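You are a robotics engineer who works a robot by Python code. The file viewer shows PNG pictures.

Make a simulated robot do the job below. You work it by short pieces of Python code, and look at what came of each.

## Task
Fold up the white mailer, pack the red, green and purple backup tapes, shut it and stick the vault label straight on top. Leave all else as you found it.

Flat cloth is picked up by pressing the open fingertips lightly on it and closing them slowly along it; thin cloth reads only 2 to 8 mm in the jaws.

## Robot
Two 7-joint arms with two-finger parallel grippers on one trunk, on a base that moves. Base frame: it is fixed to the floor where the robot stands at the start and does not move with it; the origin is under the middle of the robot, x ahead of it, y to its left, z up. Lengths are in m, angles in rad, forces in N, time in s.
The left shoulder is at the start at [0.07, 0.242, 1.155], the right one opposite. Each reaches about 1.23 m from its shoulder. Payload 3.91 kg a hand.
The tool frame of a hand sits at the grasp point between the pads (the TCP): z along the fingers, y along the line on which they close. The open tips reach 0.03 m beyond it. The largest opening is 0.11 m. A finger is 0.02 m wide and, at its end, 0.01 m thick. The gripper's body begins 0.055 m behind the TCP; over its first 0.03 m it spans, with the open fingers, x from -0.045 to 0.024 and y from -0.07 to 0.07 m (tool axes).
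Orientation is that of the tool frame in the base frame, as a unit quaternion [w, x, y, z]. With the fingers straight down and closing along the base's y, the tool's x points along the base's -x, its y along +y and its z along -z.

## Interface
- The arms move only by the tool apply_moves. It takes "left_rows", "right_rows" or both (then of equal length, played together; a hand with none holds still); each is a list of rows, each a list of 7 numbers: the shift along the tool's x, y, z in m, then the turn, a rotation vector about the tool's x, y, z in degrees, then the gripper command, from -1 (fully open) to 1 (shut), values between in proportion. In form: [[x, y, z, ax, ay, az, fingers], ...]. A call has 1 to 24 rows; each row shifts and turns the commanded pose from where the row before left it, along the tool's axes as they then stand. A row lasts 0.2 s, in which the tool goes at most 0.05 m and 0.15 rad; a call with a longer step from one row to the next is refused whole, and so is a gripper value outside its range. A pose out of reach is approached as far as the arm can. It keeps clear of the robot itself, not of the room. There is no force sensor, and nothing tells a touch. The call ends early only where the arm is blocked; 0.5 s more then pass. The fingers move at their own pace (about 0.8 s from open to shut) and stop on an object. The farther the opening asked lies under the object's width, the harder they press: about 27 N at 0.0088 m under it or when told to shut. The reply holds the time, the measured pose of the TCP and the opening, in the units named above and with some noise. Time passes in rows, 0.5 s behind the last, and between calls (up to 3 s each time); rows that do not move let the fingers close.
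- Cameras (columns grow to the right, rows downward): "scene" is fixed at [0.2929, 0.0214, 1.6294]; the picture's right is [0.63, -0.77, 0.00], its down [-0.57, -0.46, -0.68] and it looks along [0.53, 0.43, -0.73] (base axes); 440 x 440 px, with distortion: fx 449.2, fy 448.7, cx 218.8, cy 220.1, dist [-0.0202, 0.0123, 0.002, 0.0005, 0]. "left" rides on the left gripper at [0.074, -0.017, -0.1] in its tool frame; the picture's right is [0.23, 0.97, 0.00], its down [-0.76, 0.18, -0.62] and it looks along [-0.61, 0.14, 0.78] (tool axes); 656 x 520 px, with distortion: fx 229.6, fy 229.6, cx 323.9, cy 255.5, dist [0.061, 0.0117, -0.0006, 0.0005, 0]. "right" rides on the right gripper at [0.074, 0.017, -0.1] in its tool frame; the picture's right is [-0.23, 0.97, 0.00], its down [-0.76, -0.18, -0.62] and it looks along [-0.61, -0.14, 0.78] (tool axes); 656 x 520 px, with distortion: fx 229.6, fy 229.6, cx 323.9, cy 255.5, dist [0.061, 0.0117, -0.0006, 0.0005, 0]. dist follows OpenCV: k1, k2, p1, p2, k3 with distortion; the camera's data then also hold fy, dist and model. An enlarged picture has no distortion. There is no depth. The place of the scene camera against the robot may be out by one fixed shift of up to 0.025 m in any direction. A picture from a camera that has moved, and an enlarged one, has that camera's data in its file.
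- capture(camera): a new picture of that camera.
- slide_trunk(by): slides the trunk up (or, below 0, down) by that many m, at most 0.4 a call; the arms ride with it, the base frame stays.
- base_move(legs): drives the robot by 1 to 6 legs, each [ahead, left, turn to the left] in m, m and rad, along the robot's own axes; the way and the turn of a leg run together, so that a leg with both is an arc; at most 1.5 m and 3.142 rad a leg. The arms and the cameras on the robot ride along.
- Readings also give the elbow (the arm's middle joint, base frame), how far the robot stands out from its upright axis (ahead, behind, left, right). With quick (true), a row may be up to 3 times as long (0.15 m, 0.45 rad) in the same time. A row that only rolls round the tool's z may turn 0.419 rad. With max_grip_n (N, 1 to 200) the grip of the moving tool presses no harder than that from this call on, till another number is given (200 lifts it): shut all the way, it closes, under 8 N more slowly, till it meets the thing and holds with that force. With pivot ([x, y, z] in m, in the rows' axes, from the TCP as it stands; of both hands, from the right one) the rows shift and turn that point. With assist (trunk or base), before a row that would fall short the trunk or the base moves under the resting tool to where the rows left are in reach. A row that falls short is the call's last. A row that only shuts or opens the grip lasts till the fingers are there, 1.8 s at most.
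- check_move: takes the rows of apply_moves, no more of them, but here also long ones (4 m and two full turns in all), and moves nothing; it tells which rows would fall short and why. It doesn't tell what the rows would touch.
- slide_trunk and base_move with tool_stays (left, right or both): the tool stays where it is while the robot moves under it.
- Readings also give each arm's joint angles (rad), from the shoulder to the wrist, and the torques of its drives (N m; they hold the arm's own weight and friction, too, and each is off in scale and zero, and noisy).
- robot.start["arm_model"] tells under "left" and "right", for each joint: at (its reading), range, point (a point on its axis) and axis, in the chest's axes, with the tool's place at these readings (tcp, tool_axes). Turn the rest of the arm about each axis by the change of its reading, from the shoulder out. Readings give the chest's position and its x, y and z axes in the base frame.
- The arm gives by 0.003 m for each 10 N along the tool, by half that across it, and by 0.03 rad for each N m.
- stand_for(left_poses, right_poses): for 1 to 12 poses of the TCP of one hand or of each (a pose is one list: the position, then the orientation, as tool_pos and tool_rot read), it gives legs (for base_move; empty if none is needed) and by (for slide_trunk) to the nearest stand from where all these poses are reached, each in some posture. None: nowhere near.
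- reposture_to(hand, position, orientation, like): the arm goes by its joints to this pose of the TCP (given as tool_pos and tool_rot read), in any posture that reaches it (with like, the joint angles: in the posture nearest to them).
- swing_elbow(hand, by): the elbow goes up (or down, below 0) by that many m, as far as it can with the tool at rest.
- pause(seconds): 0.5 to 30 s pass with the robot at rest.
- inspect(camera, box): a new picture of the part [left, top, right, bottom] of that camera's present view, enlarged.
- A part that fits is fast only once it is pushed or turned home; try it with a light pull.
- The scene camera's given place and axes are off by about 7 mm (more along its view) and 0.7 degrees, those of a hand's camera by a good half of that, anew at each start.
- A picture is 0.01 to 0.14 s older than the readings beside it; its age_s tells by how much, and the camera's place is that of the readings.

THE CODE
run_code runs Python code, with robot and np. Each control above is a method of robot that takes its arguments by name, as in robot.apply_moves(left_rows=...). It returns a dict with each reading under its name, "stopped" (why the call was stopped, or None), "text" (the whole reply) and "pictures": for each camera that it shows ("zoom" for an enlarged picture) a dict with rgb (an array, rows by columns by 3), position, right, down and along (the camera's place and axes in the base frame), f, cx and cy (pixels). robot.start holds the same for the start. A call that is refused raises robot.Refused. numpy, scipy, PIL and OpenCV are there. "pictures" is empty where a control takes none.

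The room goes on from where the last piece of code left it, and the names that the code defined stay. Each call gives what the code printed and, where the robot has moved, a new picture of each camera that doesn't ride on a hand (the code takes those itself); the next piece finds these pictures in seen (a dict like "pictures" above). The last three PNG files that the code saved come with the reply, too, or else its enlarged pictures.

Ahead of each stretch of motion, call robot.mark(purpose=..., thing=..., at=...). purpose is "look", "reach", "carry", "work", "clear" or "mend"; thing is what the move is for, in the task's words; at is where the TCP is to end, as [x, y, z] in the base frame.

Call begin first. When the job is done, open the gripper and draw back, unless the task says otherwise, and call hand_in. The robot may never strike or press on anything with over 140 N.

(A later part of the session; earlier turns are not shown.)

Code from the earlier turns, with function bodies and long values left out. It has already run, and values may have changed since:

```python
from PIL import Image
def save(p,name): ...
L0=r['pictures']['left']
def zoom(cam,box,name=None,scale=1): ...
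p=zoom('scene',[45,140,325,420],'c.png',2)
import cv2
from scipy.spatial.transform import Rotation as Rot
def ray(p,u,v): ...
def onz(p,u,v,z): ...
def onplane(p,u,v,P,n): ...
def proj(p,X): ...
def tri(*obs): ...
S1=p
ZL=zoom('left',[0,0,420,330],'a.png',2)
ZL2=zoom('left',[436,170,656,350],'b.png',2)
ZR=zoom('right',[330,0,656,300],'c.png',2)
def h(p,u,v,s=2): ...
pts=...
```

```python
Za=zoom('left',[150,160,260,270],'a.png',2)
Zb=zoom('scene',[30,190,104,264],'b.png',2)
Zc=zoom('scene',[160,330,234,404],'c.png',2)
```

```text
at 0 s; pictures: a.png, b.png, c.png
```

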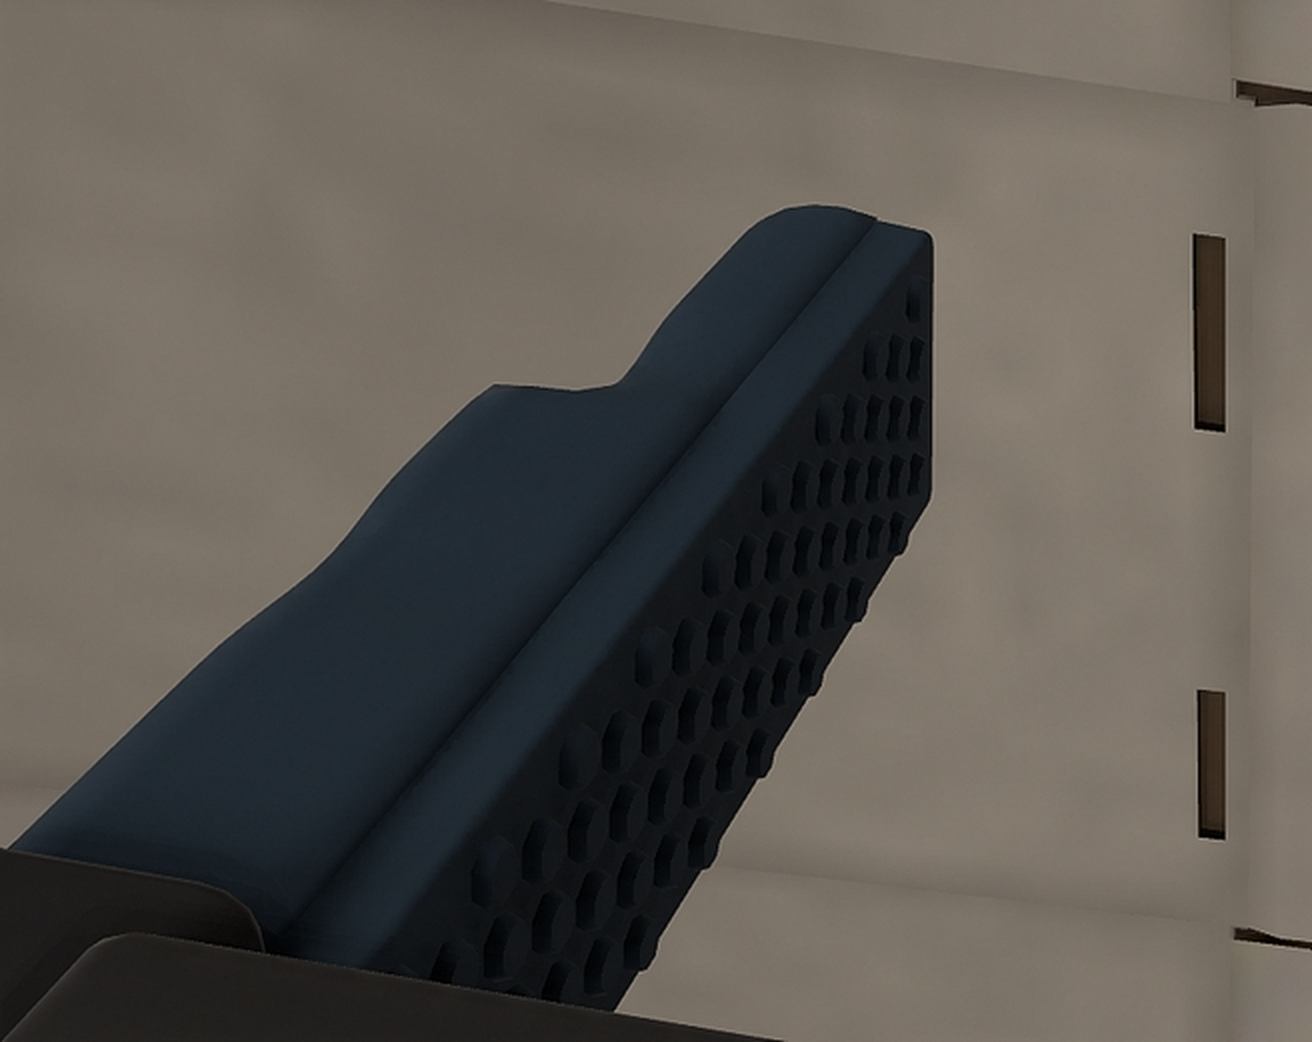

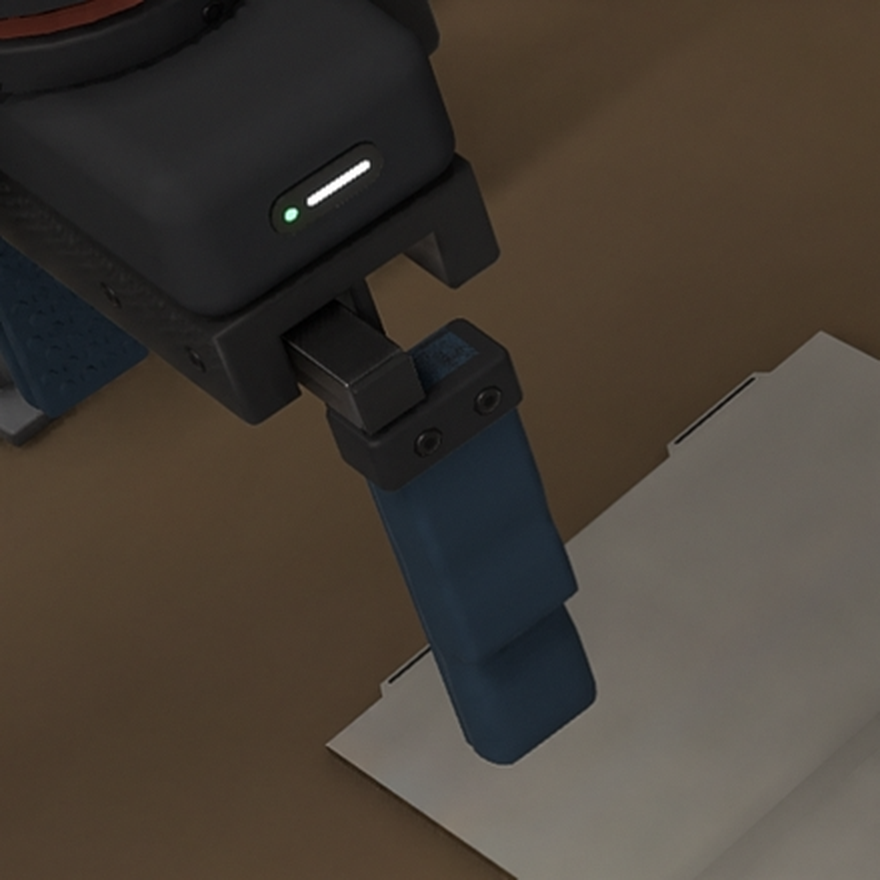

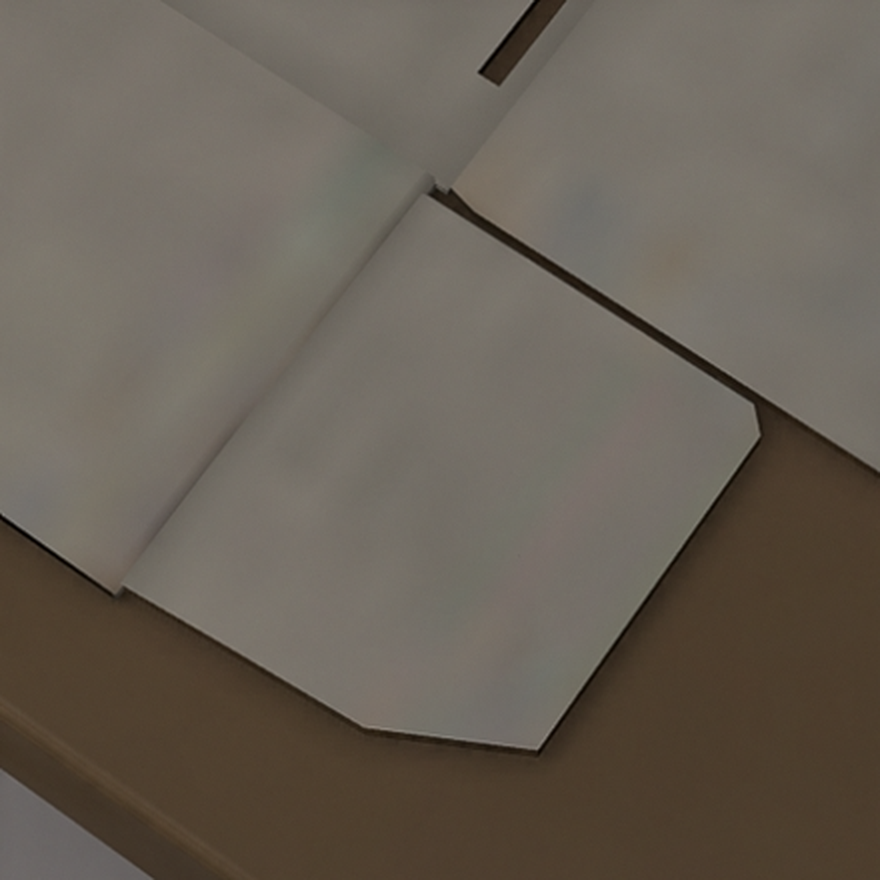

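```python
def tiles(cam,boxes):
    return [zoom(cam,b) for b in boxes]
def grid(l,t,r,b,w,hh,ov=0.15):
    nx=max(1,int(np.ceil((r-l-w)/(w*(1-ov))))+1); ny=max(1,int(np.ceil((b-t-hh)/(hh*(1-ov))))+1)
    return [[int(x),int(y),int(x+w),int(y+hh)] for x in np.linspace(l,r-w,nx) for y in np.linspace(t,b-hh,ny)]
TS=tiles('scene',grid(0,140,420,440,100,100))
TL=tiles('left',grid(0,0,440,300,140,110))
TR=tiles('right',grid(310,0,656,300,140,110))
print(len(TS),len(TL),len(TR))
def ortho(T,z,x0,x1,y0,y1,res,fix=None):
    # image: up = +x, left = +y
    H=int((x1-x0)/res);W=int((y1-y0)/res)
    xs=x1-np.arange(H)*res; ys=y1-np.arange(W)*res
    X=np.stack(np.meshgrid(xs,ys,indexing='ij'),-1).reshape(-1,2); X=np.c_[X,np.full(len(X),z)]
    acc=np.zeros((H,W,3));wt=np.zeros((H,W))
    for p in T:
        if fix: p=fix(p)
        uv=proj(p,X).reshape(H,W,2).astype(np.float32)
        hh,ww=p['rgb'].shape[:2]
        w=np.clip(np.minimum(np.minimum(uv[...,0],ww-1-uv[...,0]),np.minimum(uv[...,1],hh-1-uv[...,1])),0,30)
        w*= (((X-p['position'])@p['along'])>0).reshape(H,W)
        im=cv2.remap(np.asarray(p['rgb']).astype(np.float32),uv[...,0],uv[...,1],cv2.INTER_LINEAR)
        acc+=im*w[...,None];wt+=w
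    return (acc/np.maximum(wt,1e-6)[...,None]).clip(0,255).astype(np.uint8)
def bright(im,g=1.6): return np.clip(im.astype(float)*g,0,255).astype(np.uint8)
OS=ortho(TS,0.80,0.44,1.10,0.05,0.85,0.0006); Image.fromarray(bright(OS)).save('a.png')
OL=ortho(TL,0.80,0.44,1.10,0.05,0.85,0.0006); Image.fromarray(bright(OL)).save('b.png')
OR=ortho(TR,0.80,0.44,1.10,0.05,0.85,0.0006); Image.fromarray(bright(OR)).save('c.png')
```

```text
20 16 12
at 0 s; pictures: a.png, b.png, c.png
```

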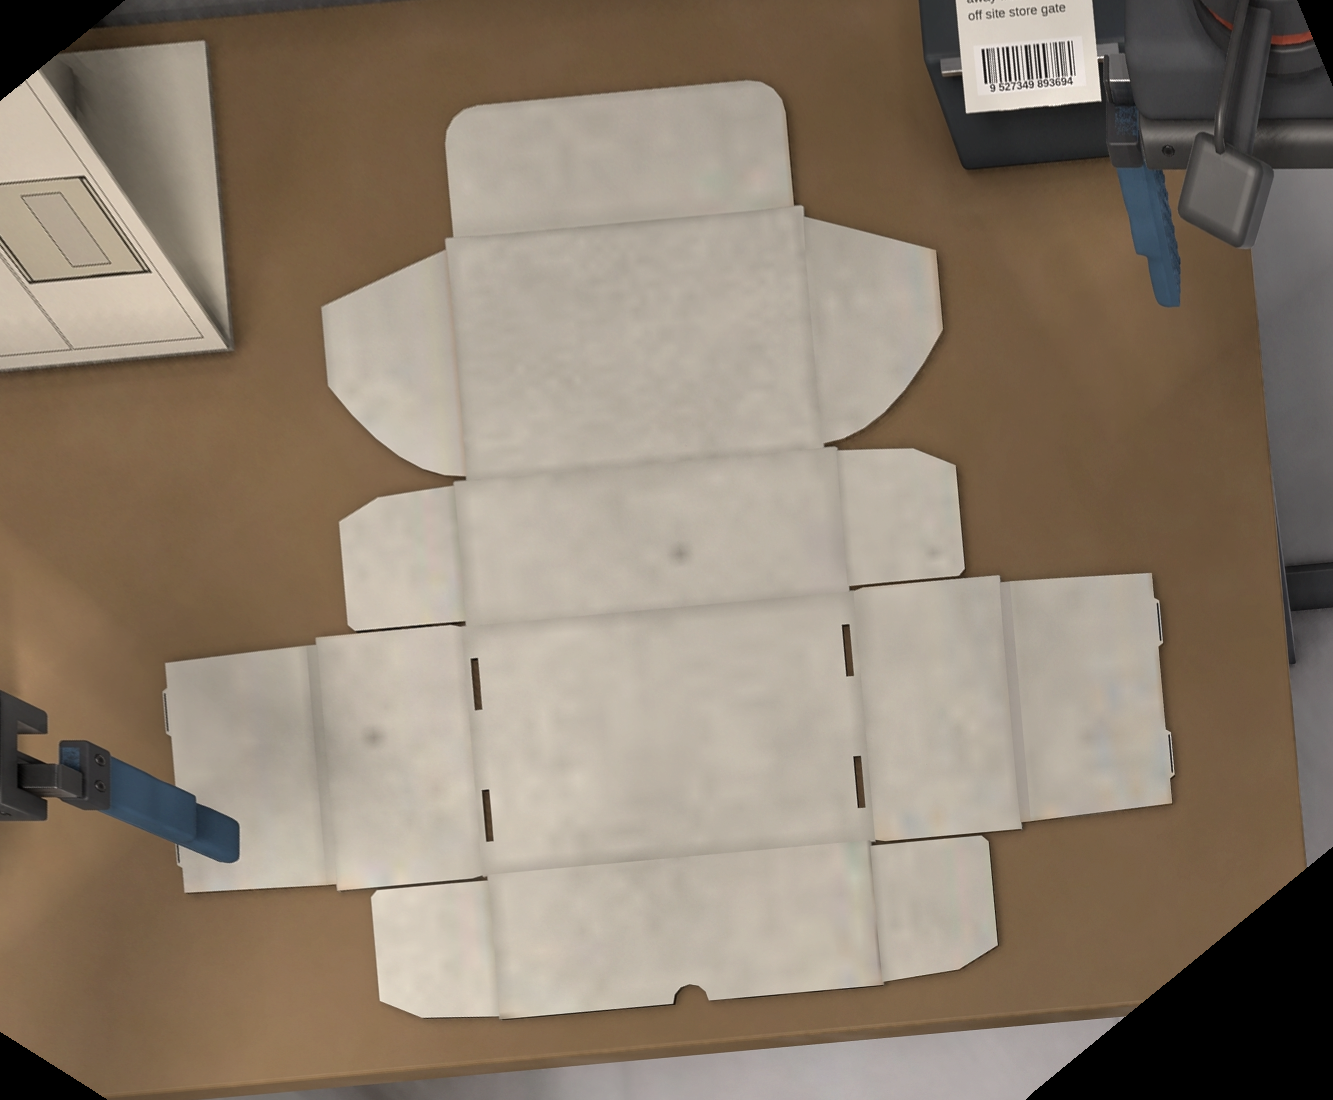

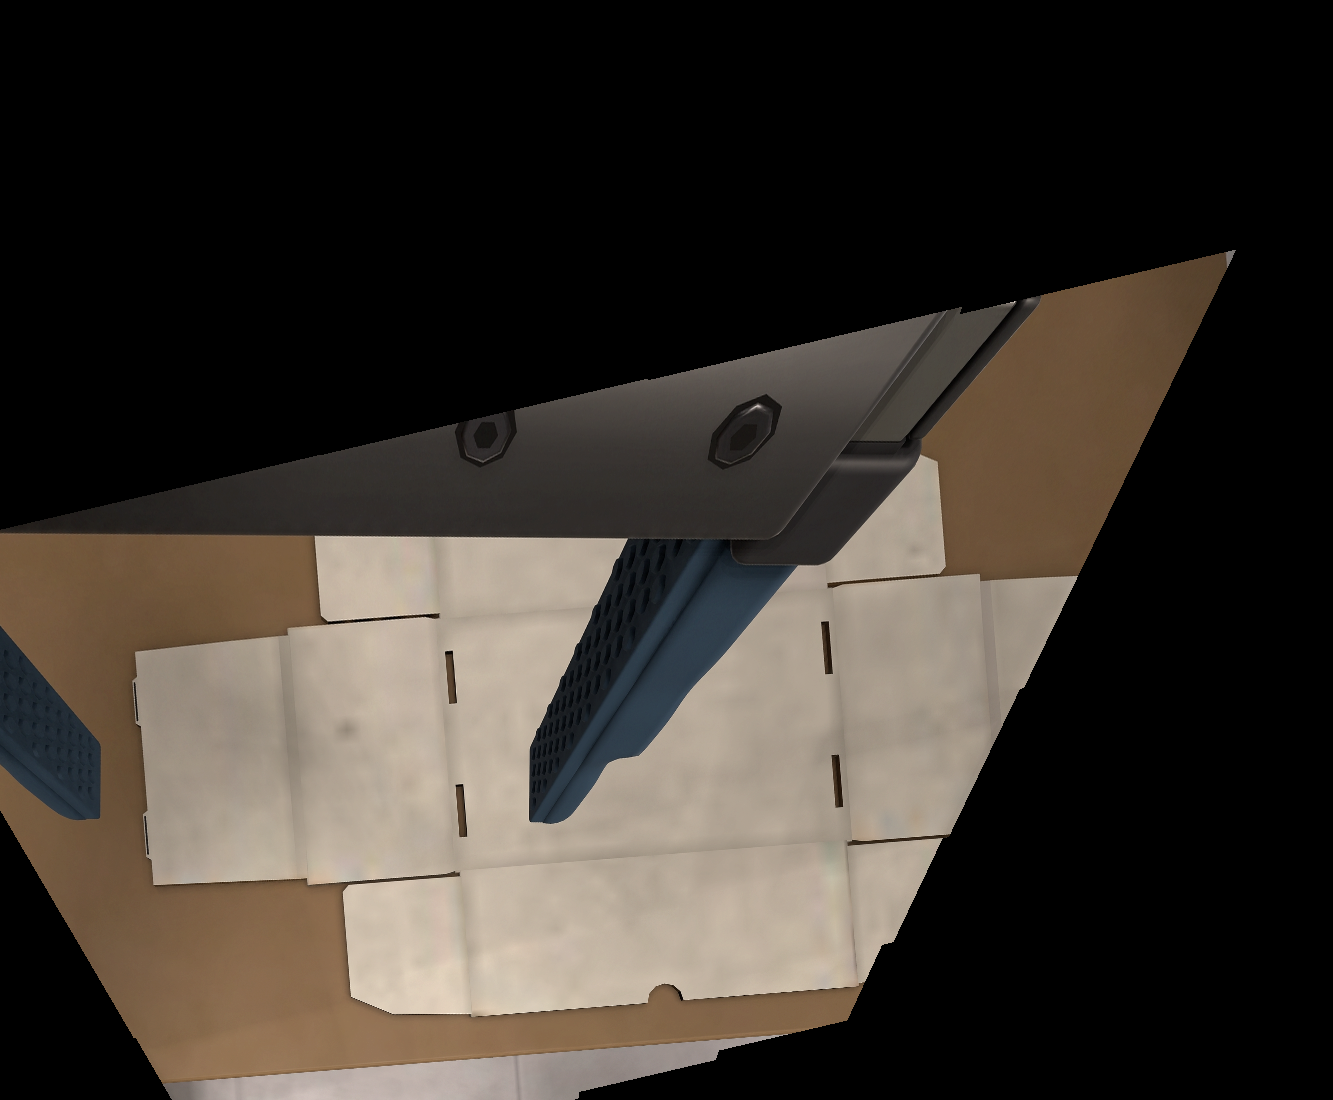

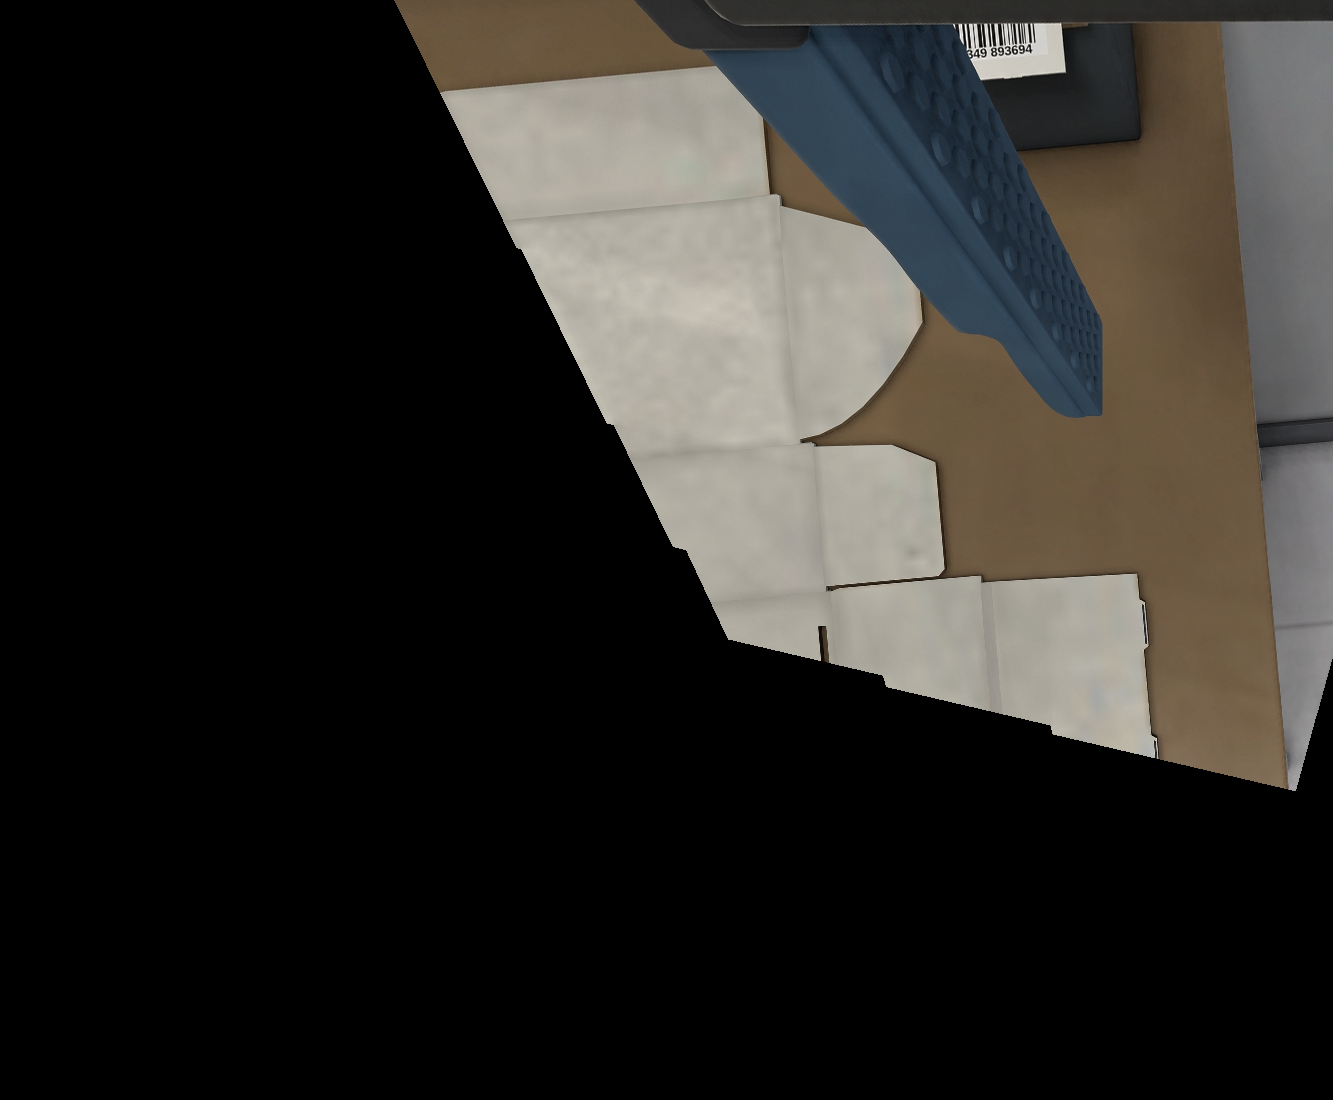

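```python
from scipy.optimize import least_squares
X1,Y1,RES=1.10,0.85,0.0006
corn={ # pixel in OS
'tuckL':(455,115),'tuckR':(775,88),'lidL':(447,239),'lidR':(803,207),'dL1':(321,307),'dL2':(329,386),'dR1':(936,250),'dR2':(943,329),
'bwL':(458,481),'bwR':(832,446),'eBL1':(378,497),'eBL2':(339,521),'eBL3':(352,629),'eBR1':(914,449),'eBR2':(955,465),'eBR3':(962,573),
'cBL':(464,624),'cBR':(851,588),'oLB':(316,639),'iLB':(165,663),'iLF':(184,892),'oLF':(338,888),'oRB':(1000,577),'iRB':(1152,573),'iRF':(1171,803),'oRF':(1021,828),
'sLB':(476,684),'sLF':(488,815),'sRB':(848,650),'sRF':(860,782),'cFL':(486,878),'cFR':(872,843),'eFL3':(374,894),'eFL2':(380,1001),'eFL1':(423,1017),'fwL':(500,1019),
'notch':(691,992),'fwR':(883,984),'eFR1':(959,969),'eFR2':(998,945),'eFR3':(986,838)}
def white(im):
    im=im.astype(np.float32); b=im[...,2]
    bb=cv2.GaussianBlur(b,(0,0),0.8)
    return bb
def match(A,B,guess,names=None,r=30,s=14,thr=0.9):
    a=white(A);b=white(B);out={}
    for k,(u,v) in corn.items():
        if names and k not in names: continue
        gu,gv=guess(u,v); gu=int(round(gu));gv=int(round(gv))
        if min(gu,gv)-r-s<0 or gu+r+s>=b.shape[1] or gv+r+s>=b.shape[0]: continue
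        t=a[v-r:v+r+1,u-r:u+r+1]; w=b[gv-r-s:gv+r+s+1,gu-r-s:gu+r+s+1]
        if w.min()==0: continue
        m=cv2.matchTemplate(w,t,cv2.TM_CCOEFF_NORMED); j,i=np.unravel_index(m.argmax(),m.shape)
        if m[j,i]<thr or min(i,j)==0 or max(i,j)==2*s: continue
        di=0.5*(m[j,i-1]-m[j,i+1])/(m[j,i-1]-2*m[j,i]+m[j,i+1]); dj=0.5*(m[j-1,i]-m[j+1,i])/(m[j-1,i]-2*m[j,i]+m[j+1,i])
        out[k]=(gu-s+i+di,gv-s+j+dj,float(m[j,i]))
    return out
mL=match(OS,OL,lambda u,v:(u-25,v-4),thr=0.88); mR=match(OS,OR,lambda u,v:(u-21,v-4),thr=0.88)
print(len(mL),len(mR))
for k in mL: print('L',k,np.round(np.array(mL[k][:2])-corn[k],1),round(mL[k][2],2),end=' | ')
print()
for k in mR: print('R',k,np.round(np.array(mR[k][:2])-corn[k],1),round(mR[k][2],2),end=' | ')
Zf1=zoom('left',[190,160,300,270],'a.png',2)
Zf2=zoom('left',[370,200,480,310])
Zf3=zoom('right',[390,155,500,265],'b.png',2)
Zf4=zoom('right',[160,200,270,310],'c.png',2)
```

```text
20 9
L eBL3 [-26.5  -9.1] 0.99 | L eBR2 [-16.6  -1.7] 0.89 | L eBR3 [-18.7  -2. ] 0.99 | L cBL [-26.  -8.] 0.99 | L oLB [-27.1  -9.6] 0.99 | L iLB [-29.9 -11.1] 1.0 | L iLF [-30.7  -7.6] 1.0 | L oLF [-29.2  -6. ] 1.0 | L oRB [-20.1  -1.3] 1.0 | L sLB [-25.3  -6.8] 0.98 | L sLF [-26.1  -5. ] 0.99 | L sRB [-20.8  -2.7] 0.99 | L sRF [-21.8  -1. ] 0.99 | L cFL [-28.   -4.3] 0.96 | L cFR [-22.7   0.2] 0.97 | L eFL3 [-28.2  -5.3] 0.99 | L eFL2 [-28.4  -3.6] 0.99 | L eFL1 [-28.9  -3.8] 0.99 | L fwL [-27.8  -2.3] 1.0 | L notch [-24.9  -0.8] 0.99 | 
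R lidR [-24.2 -10.8] 1.0 | R dR2 [-20.7  -6.6] 0.98 | R bwR [-23.4  -4. ] 0.99 | R eBR1 [-23.3  -3.7] 1.0 | R eBR2 [-20.5  -3.1] 0.99 | R eBR3 [-20.1   0.4] 0.99 | R cBR [-22.1   0.3] 0.97 | R oRB [-19.2   0.8] 1.0 | R iRB [-15.    1.1] 1.0 |
at 0 s; pictures: a.png, b.png, c.png
```

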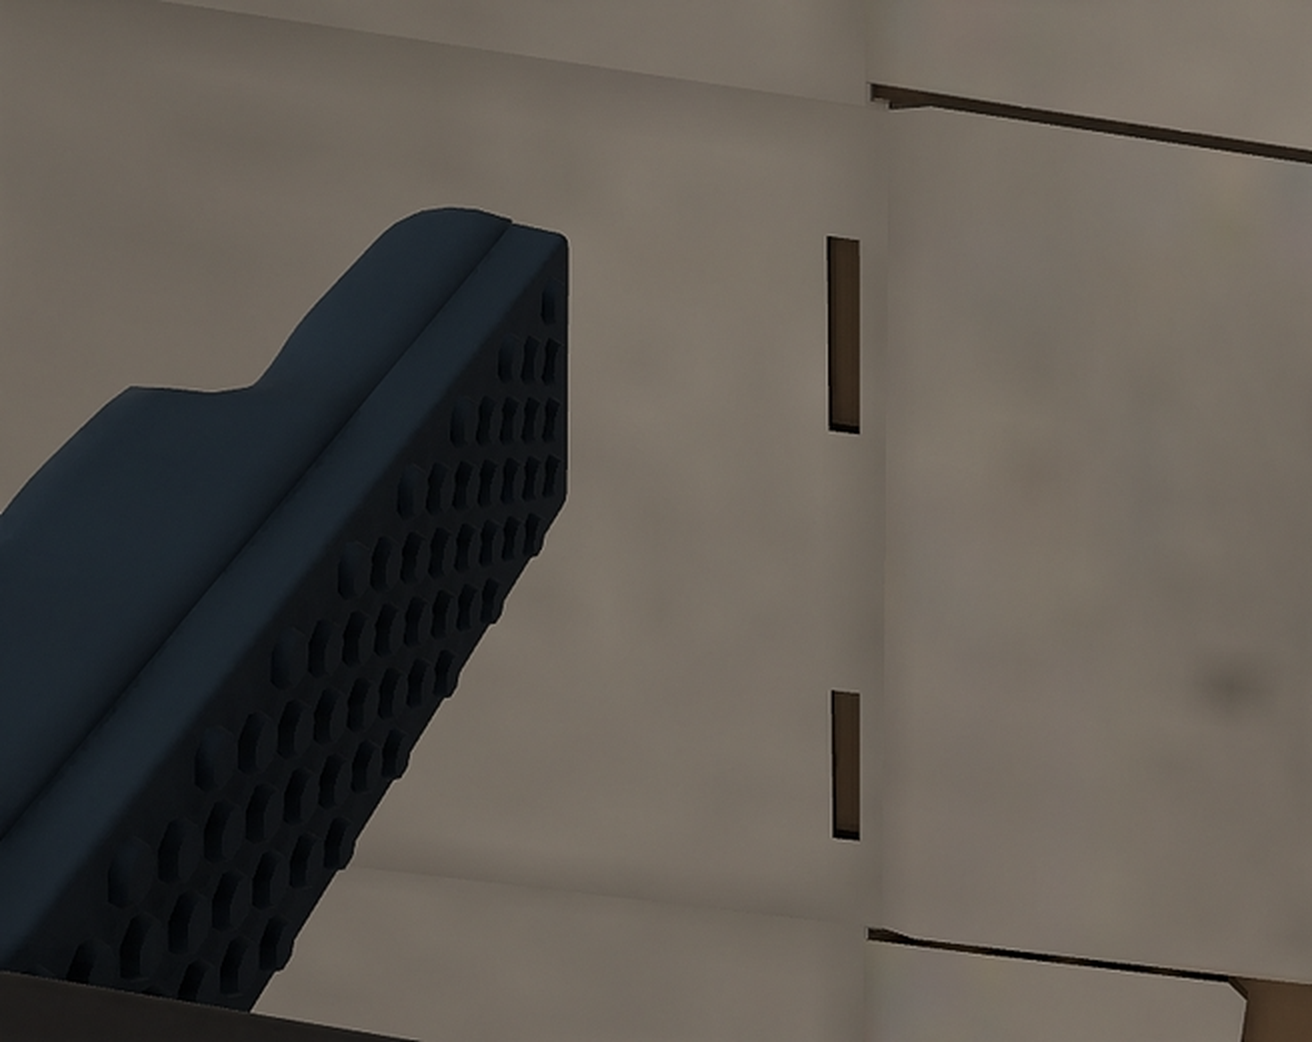

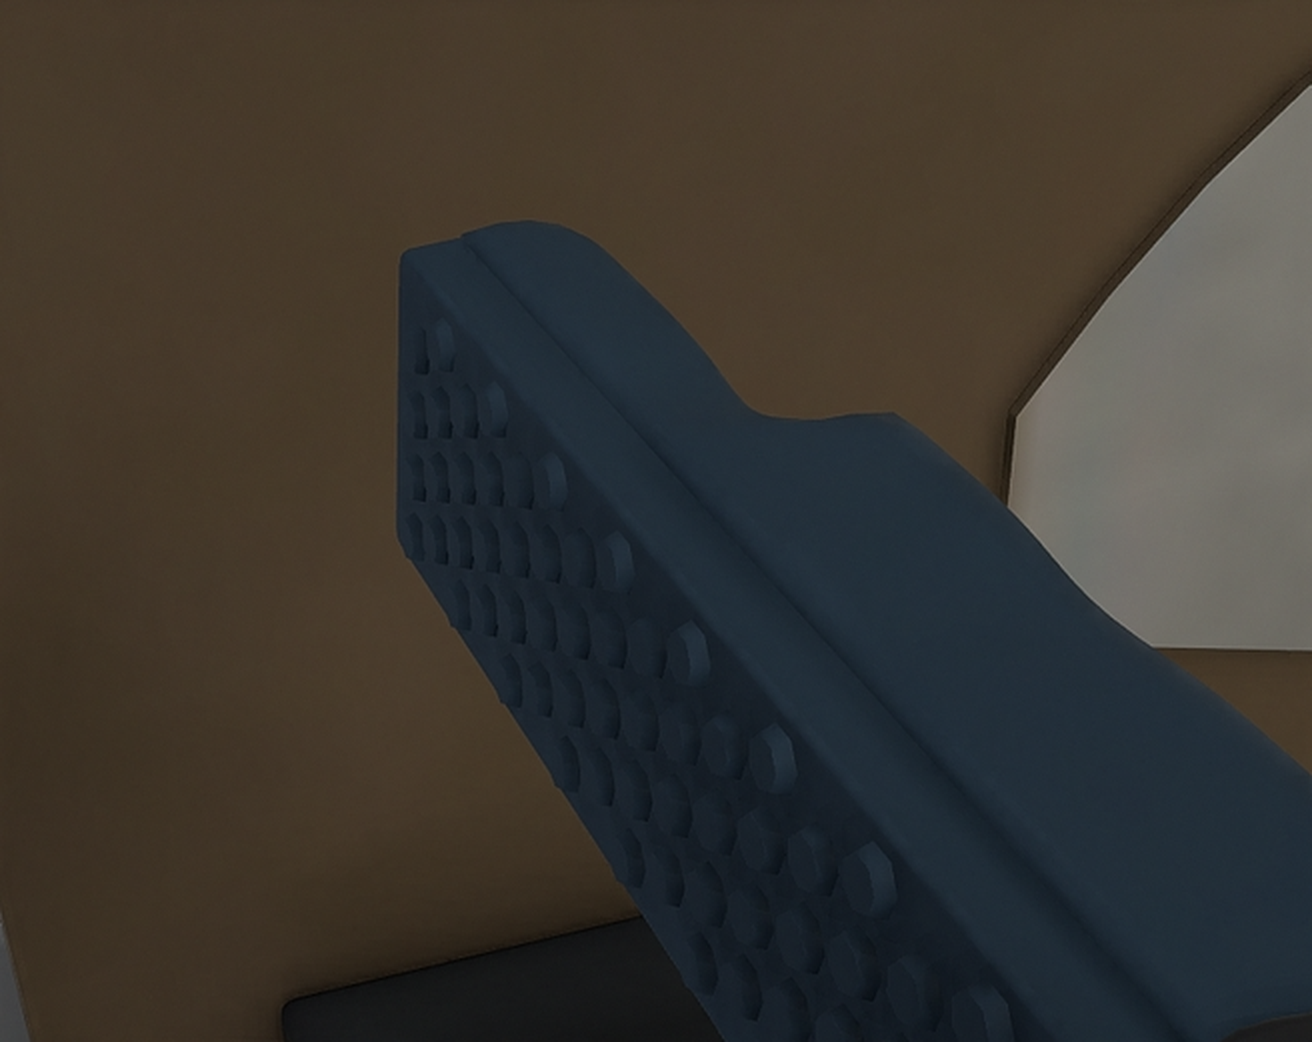

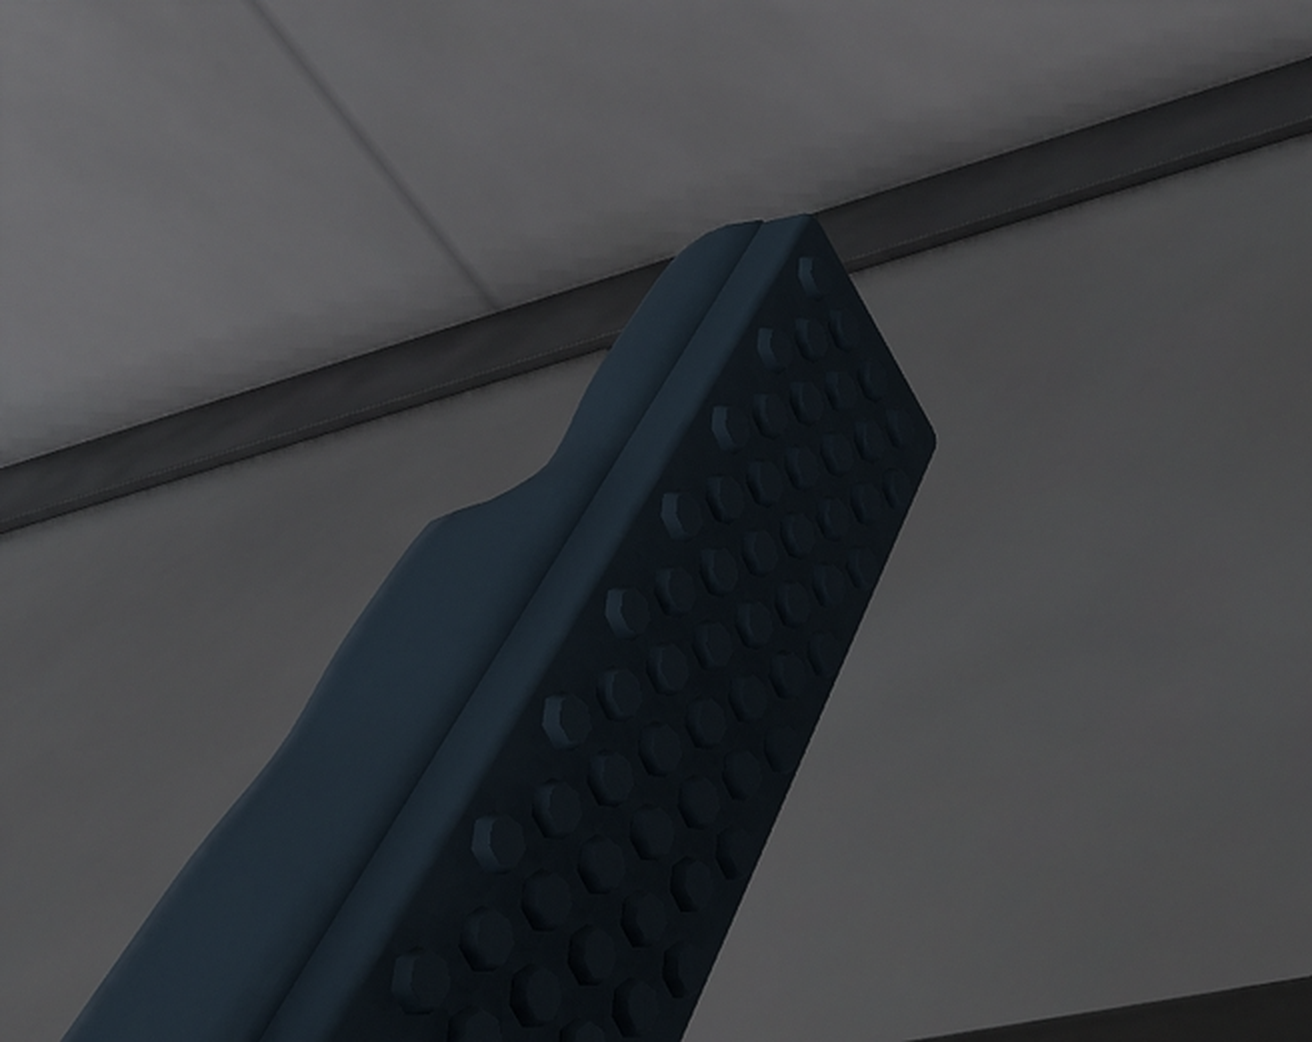

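```python
def Rc(p): return np.stack([p['right'],p['down'],p['along']],1)
def orth(R):
    U,_,Vt=np.linalg.svd(R); return U@Vt
def q2R(q): return Rot.from_quat([q[1],q[2],q[3],q[0]]).as_matrix()
def R2q(R):
    x,y,z,w=Rot.from_matrix(R).as_quat(); return [w,x,y,z]
CAL={'scene':np.zeros(6),'left':np.zeros(6),'right':np.zeros(6)}
def fixp(p,cam,c=None):
    c=CAL[cam] if c is None else c
    R=orth(Rc(p)); q=dict(p); q['position']=np.asarray(p['position'])+R@c[3:]
    R2=R@Rot.from_rotvec(c[:3]).as_matrix(); q['right'],q['down'],q['along']=R2.T; return q
def nrm(p,X):
    Y=(np.asarray(X)-p['position'])@orth(Rc(p)); return Y[...,:2]/Y[...,2:]
def pose(p): return {k:np.asarray(p[k],float) for k in('position','right','down','along')}
def meanpose(T):
    R=orth(np.mean([Rc(p) for p in T],0)); return dict(position=np.mean([p['position'] for p in T],0),right=R[:,0],down=R[:,1],along=R[:,2])
def o2w(u,v,z=0.80): return np.array([X1-v*RES,Y1-u*RES,z])
OBS=[]  # cam, pose, name, xy
PS,PL,PR=meanpose(TS),meanpose(TL),meanpose(TR)
for k,(u,v) in corn.items(): OBS.append(('scene',PS,k,nrm(PS,o2w(u,v))))
for k,m in mL.items():
    if m[2]>0.95: OBS.append(('left',PL,k,nrm(PL,o2w(m[0],m[1]))))
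for k,m in mR.items(): OBS.append(('right',PR,k,nrm(PR,o2w(m[0],m[1]))))
Zf2=zoom('left',[330,165,440,275])
def nz(p,u,v,s=2): return np.array([((u+.5)/s-.5-p['cx'])/p['f'],((v+.5)/s-.5-p['cy'])/p['f']])
st=robot.start
# nominal camera pose in tool frame
CT={}
for cam,P in(('left',PL),('right',PR)):
    R=q2R(st[cam+'_tool_rot']); t=np.array(st[cam+'_tool_pos'])
    Rr=R.T@Rc(P); CT[cam]=dict(position=R.T@(P['position']-t),right=Rr[:,0],down=Rr[:,1],along=Rr[:,2]); print(cam,CT[cam])
FOBS=[('left',(1,-1),nz(Zf1,568,234)),('left',(-1,-1),nz(Zf1,567,502)),('left',(1,1),nz(Zf2,863,546)),('left',(-1,1),nz(Zf2,747,764)),
      ('right',(1,1),nz(Zf3,400,250)),('right',(-1,1),nz(Zf3,396,535)),('right',(1,-1),nz(Zf4,811,212)),('right',(-1,-1),nz(Zf4,938,441))]
for cam,(a,b),xy in FOBS: print(cam,a,b,xy,nrm(CT[cam],[0.01*a,0.055*b,0.03]))
names=list(corn)
def bundle(OBS,FOBS,verbose=True,zfix=None):
    ids={k:i for i,k in enumerate(names)}
    views=[];vid=[]
    for cam,P,k,xy in OBS:
        for i,(c,Q) in enumerate(views):
            if Q is P: vid.append(i);break
        else: views.append((cam,P)); vid.append(len(views)-1)
    vid=np.array(vid); pid=np.array([ids[o[2]] for o in OBS]); XY=np.array([o[3] for o in OBS])
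    x0=np.r_[np.zeros(18),0.80,0.01,0.055,0.03,np.zeros(6*len(views)),np.array([o2w(*corn[k])[:2] for k in names]).ravel()]
    def res(x):
        C={'scene':x[0:6],'left':x[6:12],'right':x[12:18]}; z=x[18]; V=x[22:22+6*len(views)].reshape(-1,6); P2=x[22+6*len(views):].reshape(-1,2)
        X=np.c_[P2,np.full(len(P2),z)]; r=[]
        for i,(cam,P) in enumerate(views):
            m=vid==i; Q=fixp(P,cam,C[cam]+V[i]); d=np.linalg.norm(X[pid[m]]-Q['position'],axis=1)[:,None]
            r.append(((nrm(Q,X[pid[m]])-XY[m])*d/0.0003).ravel())
            r.append(V[i]/(np.array([.001]*3+[.0003]*3) if cam!='scene' else 1e-5))
        for cam,(a,b),xy in FOBS:
            r.append((nrm(fixp(CT[cam],cam,C[cam]),[x[19]*a,x[20]*b,x[21]])-xy)/0.0012)
        r+= [C['scene']/np.array([.008]*3+[.015]*3),C['left']/np.array([.005]*3+[.003]*3),C['right']/np.array([.005]*3+[.003]*3),(x[19:22]-[.01,.055,.03])/[.001,.0005,.001]]
        if zfix: r.append([(z-zfix[0])/zfix[1]])
        return np.concatenate(r)
    s=least_squares(res,x0,loss='soft_l1',x_scale='jac'); x=s.x
    cov=np.linalg.pinv(s.jac.T@s.jac); sd=np.sqrt(np.diag(cov))
    if verbose:
        print('cost',s.cost,len(s.fun)); 
        for i,c in enumerate(('scene','left','right')): print(c,x[6*i:6*i+6],sd[6*i:6*i+6])
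        print('z',x[18],sd[18],'finger',x[19:22],'pt sd',sd[-2:])
    return {'scene':x[0:6],'left':x[6:12],'right':x[12:18]},x[18],dict(zip(names,x[22+6*len(views):].reshape(-1,2)))
CAL,ZB,PT=bundle(OBS,FOBS)
```

```text
left {'position': array([ 0.0723, -0.0168, -0.1   ]), 'right': array([0.2259, 0.9741, 0.    ]), 'down': array([-0.7617,  0.1767, -0.6233]), 'along': array([-0.6072,  0.1408,  0.7819])}
right {'position': array([ 0.0731,  0.0168, -0.1004]), 'right': array([-0.2297,  0.9733,  0.0005]), 'down': array([-0.7608, -0.1793, -0.6237]), 'along': array([-0.607 , -0.1437,  0.7816])}
left 1 -1 [-0.3774 -0.3046] [-0.3828 -0.3006]
left -1 -1 [-0.3779 -0.1827] [-0.3819 -0.1714]
left 1 1 [ 0.3557 -0.1414] [ 0.3731 -0.1395]
left -1 1 [ 0.3029 -0.0421] [ 0.3172 -0.0349]
right 1 1 [ 0.395  -0.3169] [ 0.3837 -0.2982]
right -1 1 [ 0.3932 -0.1881] [ 0.3833 -0.1699]
right 1 -1 [-0.3921 -0.1432] [-0.3679 -0.1359]
right -1 -1 [-0.3341 -0.0386] [-0.3122 -0.0322]
cost 17.92946290583003 193
scene [ 0.0058  0.0003  0.002  -0.0076 -0.0062 -0.0102] [0.0022 0.0019 0.0014 0.002  0.0024 0.0017]
left [ 0.002   0.0038 -0.0069  0.0005  0.0018 -0.0038] [0.0023 0.0019 0.0013 0.0003 0.0007 0.0015]
right [0.0005 0.0053 0.0052 0.0002 0.0007 0.0068] [0.0032 0.0022 0.0015 0.0004 0.0008 0.0014]
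z 0.8018031569523822 0.001865385818579378 finger [0.0096 0.055  0.0302] pt sd [0.0009 0.0007]
at 0 s; pictures: 072_zoom.png
```

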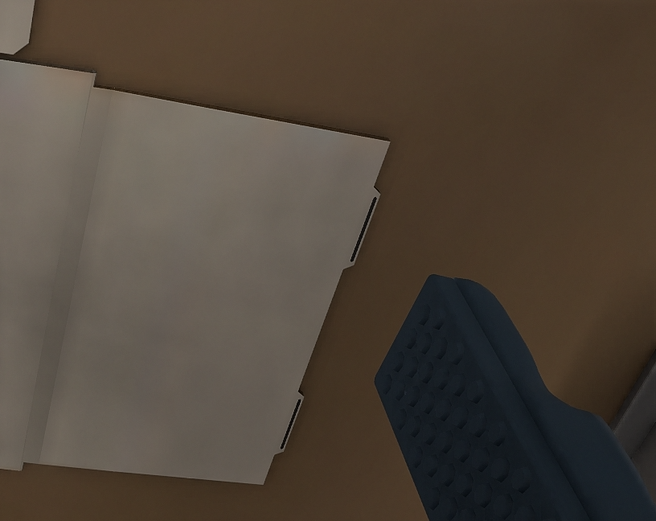

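```python
for i in range(4):
    r=robot.capture(camera='left'); print({k:v for k,v in r.items() if k not in('pictures',)}, r['pictures']['left']['position'])
pairs=[('lidL','lidR'),('dL1','dR1'),('dL2','dR2'),('eBL1','eBR1'),('eBL2','eBR2'),('oLB','oRB'),('iLB','iRB'),('iLF','iRF'),('oLF','oRF'),('sLB','sRB'),('sLF','sRF'),('eFL2','eFR2'),('eFL1','eFR1'),('fwL','fwR')]
def boxframe(PT):
    d=sum(PT[a]-PT[b] for a,b in pairs); vax=d/np.linalg.norm(d); uax=np.array([vax[1],-vax[0]])
    c=np.mean([PT[k] for k in('oLB','oRB','iLB','iRB','iLF','iRF','oLF','oRF','sLB','sRB','sLF','sRF')],0)
    return c,uax,vax
c0,uax,vax=boxframe(PT); print(c0,np.degrees(np.arctan2(uax[1],uax[0])))
for k in names: print(k,np.round(1000*np.array([(PT[k]-c0)@uax,(PT[k]-c0)@vax]),1),end=' | ')
def orthoF(T,cam,c,yaw,z,u0,u1,v0,v1,res,gridstep=0.01):
    H=int(round((u1-u0)/res));W=int(round((v1-v0)/res))
    U,V=np.meshgrid(u1-np.arange(H)*res,v1-np.arange(W)*res,indexing='ij')
    X=np.stack([c[0]+U*np.cos(yaw)-V*np.sin(yaw),c[1]+U*np.sin(yaw)+V*np.cos(yaw),np.full_like(U,z)],-1).reshape(-1,3)
    acc=np.zeros((H,W,3));wt=np.zeros((H,W))
    for p in T:
        p=fixp(p,cam); uv=proj(p,X).reshape(H,W,2).astype(np.float32); hh,ww=p['rgb'].shape[:2]
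        w=np.clip(np.minimum(np.minimum(uv[...,0],ww-1-uv[...,0]),np.minimum(uv[...,1],hh-1-uv[...,1])),0,30)
        w*=(((X-p['position'])@p['along'])>0).reshape(H,W)
        acc+=cv2.remap(np.asarray(p['rgb']).astype(np.float32),uv[...,0],uv[...,1],cv2.INTER_LINEAR)*w[...,None];wt+=w
    return (acc/np.maximum(wt,1e-6)[...,None]).clip(0,255).astype(np.uint8)
YAW0=np.arctan2(uax[1],uax[0])
im=orthoF(TS,'scene',c0,YAW0,ZB,-0.10,0.10,-0.32,-0.08,0.0002)
im2=cv2.normalize(cv2.cvtColor(im,cv2.COLOR_RGB2GRAY).clip(80,140),None,0,255,cv2.NORM_MINMAX); Image.fromarray(im2).save('a.png')
S0=fixp(robot.start['pictures']['scene'],'scene')
im=orthoF([robot.start['pictures']['scene']],'scene',c0,YAW0,0.80,-0.3,0.6,-0.5,0.9,0.001); Image.fromarray(bright(im)).save('b.png')
im=orthoF([L0],'left',c0,YAW0,0.80,-0.3,0.6,-0.5,0.9,0.001); Image.fromarray(bright(im)).save('c.png')
```

```text
{'stopped': None, 'text': 'taken', 'taken': ''} [0.4576 0.6233 1.1145]
{'stopped': None, 'text': 'taken', 'taken': ''} [0.4576 0.6233 1.1145]
{'stopped': None, 'text': 'taken', 'taken': ''} [0.4576 0.6233 1.1145]
{'stopped': None, 'text': 'taken', 'taken': ''} [0.4576 0.6233 1.1145]
[0.6634 0.4636] 4.949037724130457
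tuckL [388.5  97.3] | tuckR [386.9 -99.2] | lidL [313.2 108.7] | lidR [ 312.8 -109.9] | dL1 [278.8 189.2] | dL2 [230.1 188.4] | dR1 [ 279.1 -188.6] | dR2 [ 230.4 -188.6] | bwL [165.  114.7] | bwR [ 165.7 -115. ] | eBL1 [159.7 164.3] | eBL2 [147.2 189.3] | eBL3 [ 80.6 186.9] | eBR1 [ 159.2 -164. ] | eBR2 [ 147.2 -188.7] | eBR3 [  81.  -187.4] | cBL [ 77.6 118.8] | cBR [  78.2 -119.5] | oLB [ 76.5 209.4] | iLB [ 70.2 302.8] | iLF [-70.3 303.1] | oLF [-76.2 209.2] | oRB [  76.6 -210. ] | iRB [  70.4 -302.6] | iRF [ -70.2 -301.9] | oRF [ -77.2 -209.6] | sLB [ 40.3 114.2] | sLF [-40.1 113.8] | sRB [  40.5 -114. ] | sRF [ -40.4 -114.4] | cFL [-78.2 118.8] | cFR [ -78.3 -118.3] | eFL3 [-81.9 187.4] | eFL2 [-147.5  189.1] | eFL1 [-159.3  164.2] | fwL [-164.9  117.2] | notch [-158.9   -0.7] | fwR [-164.4 -117.6] | eFR1 [-159.4 -164.5] | eFR2 [-147.  -189.4] | eFR3 [ -81.4 -187.8] |
at 0 s; pictures: a.png, b.png, c.png
```

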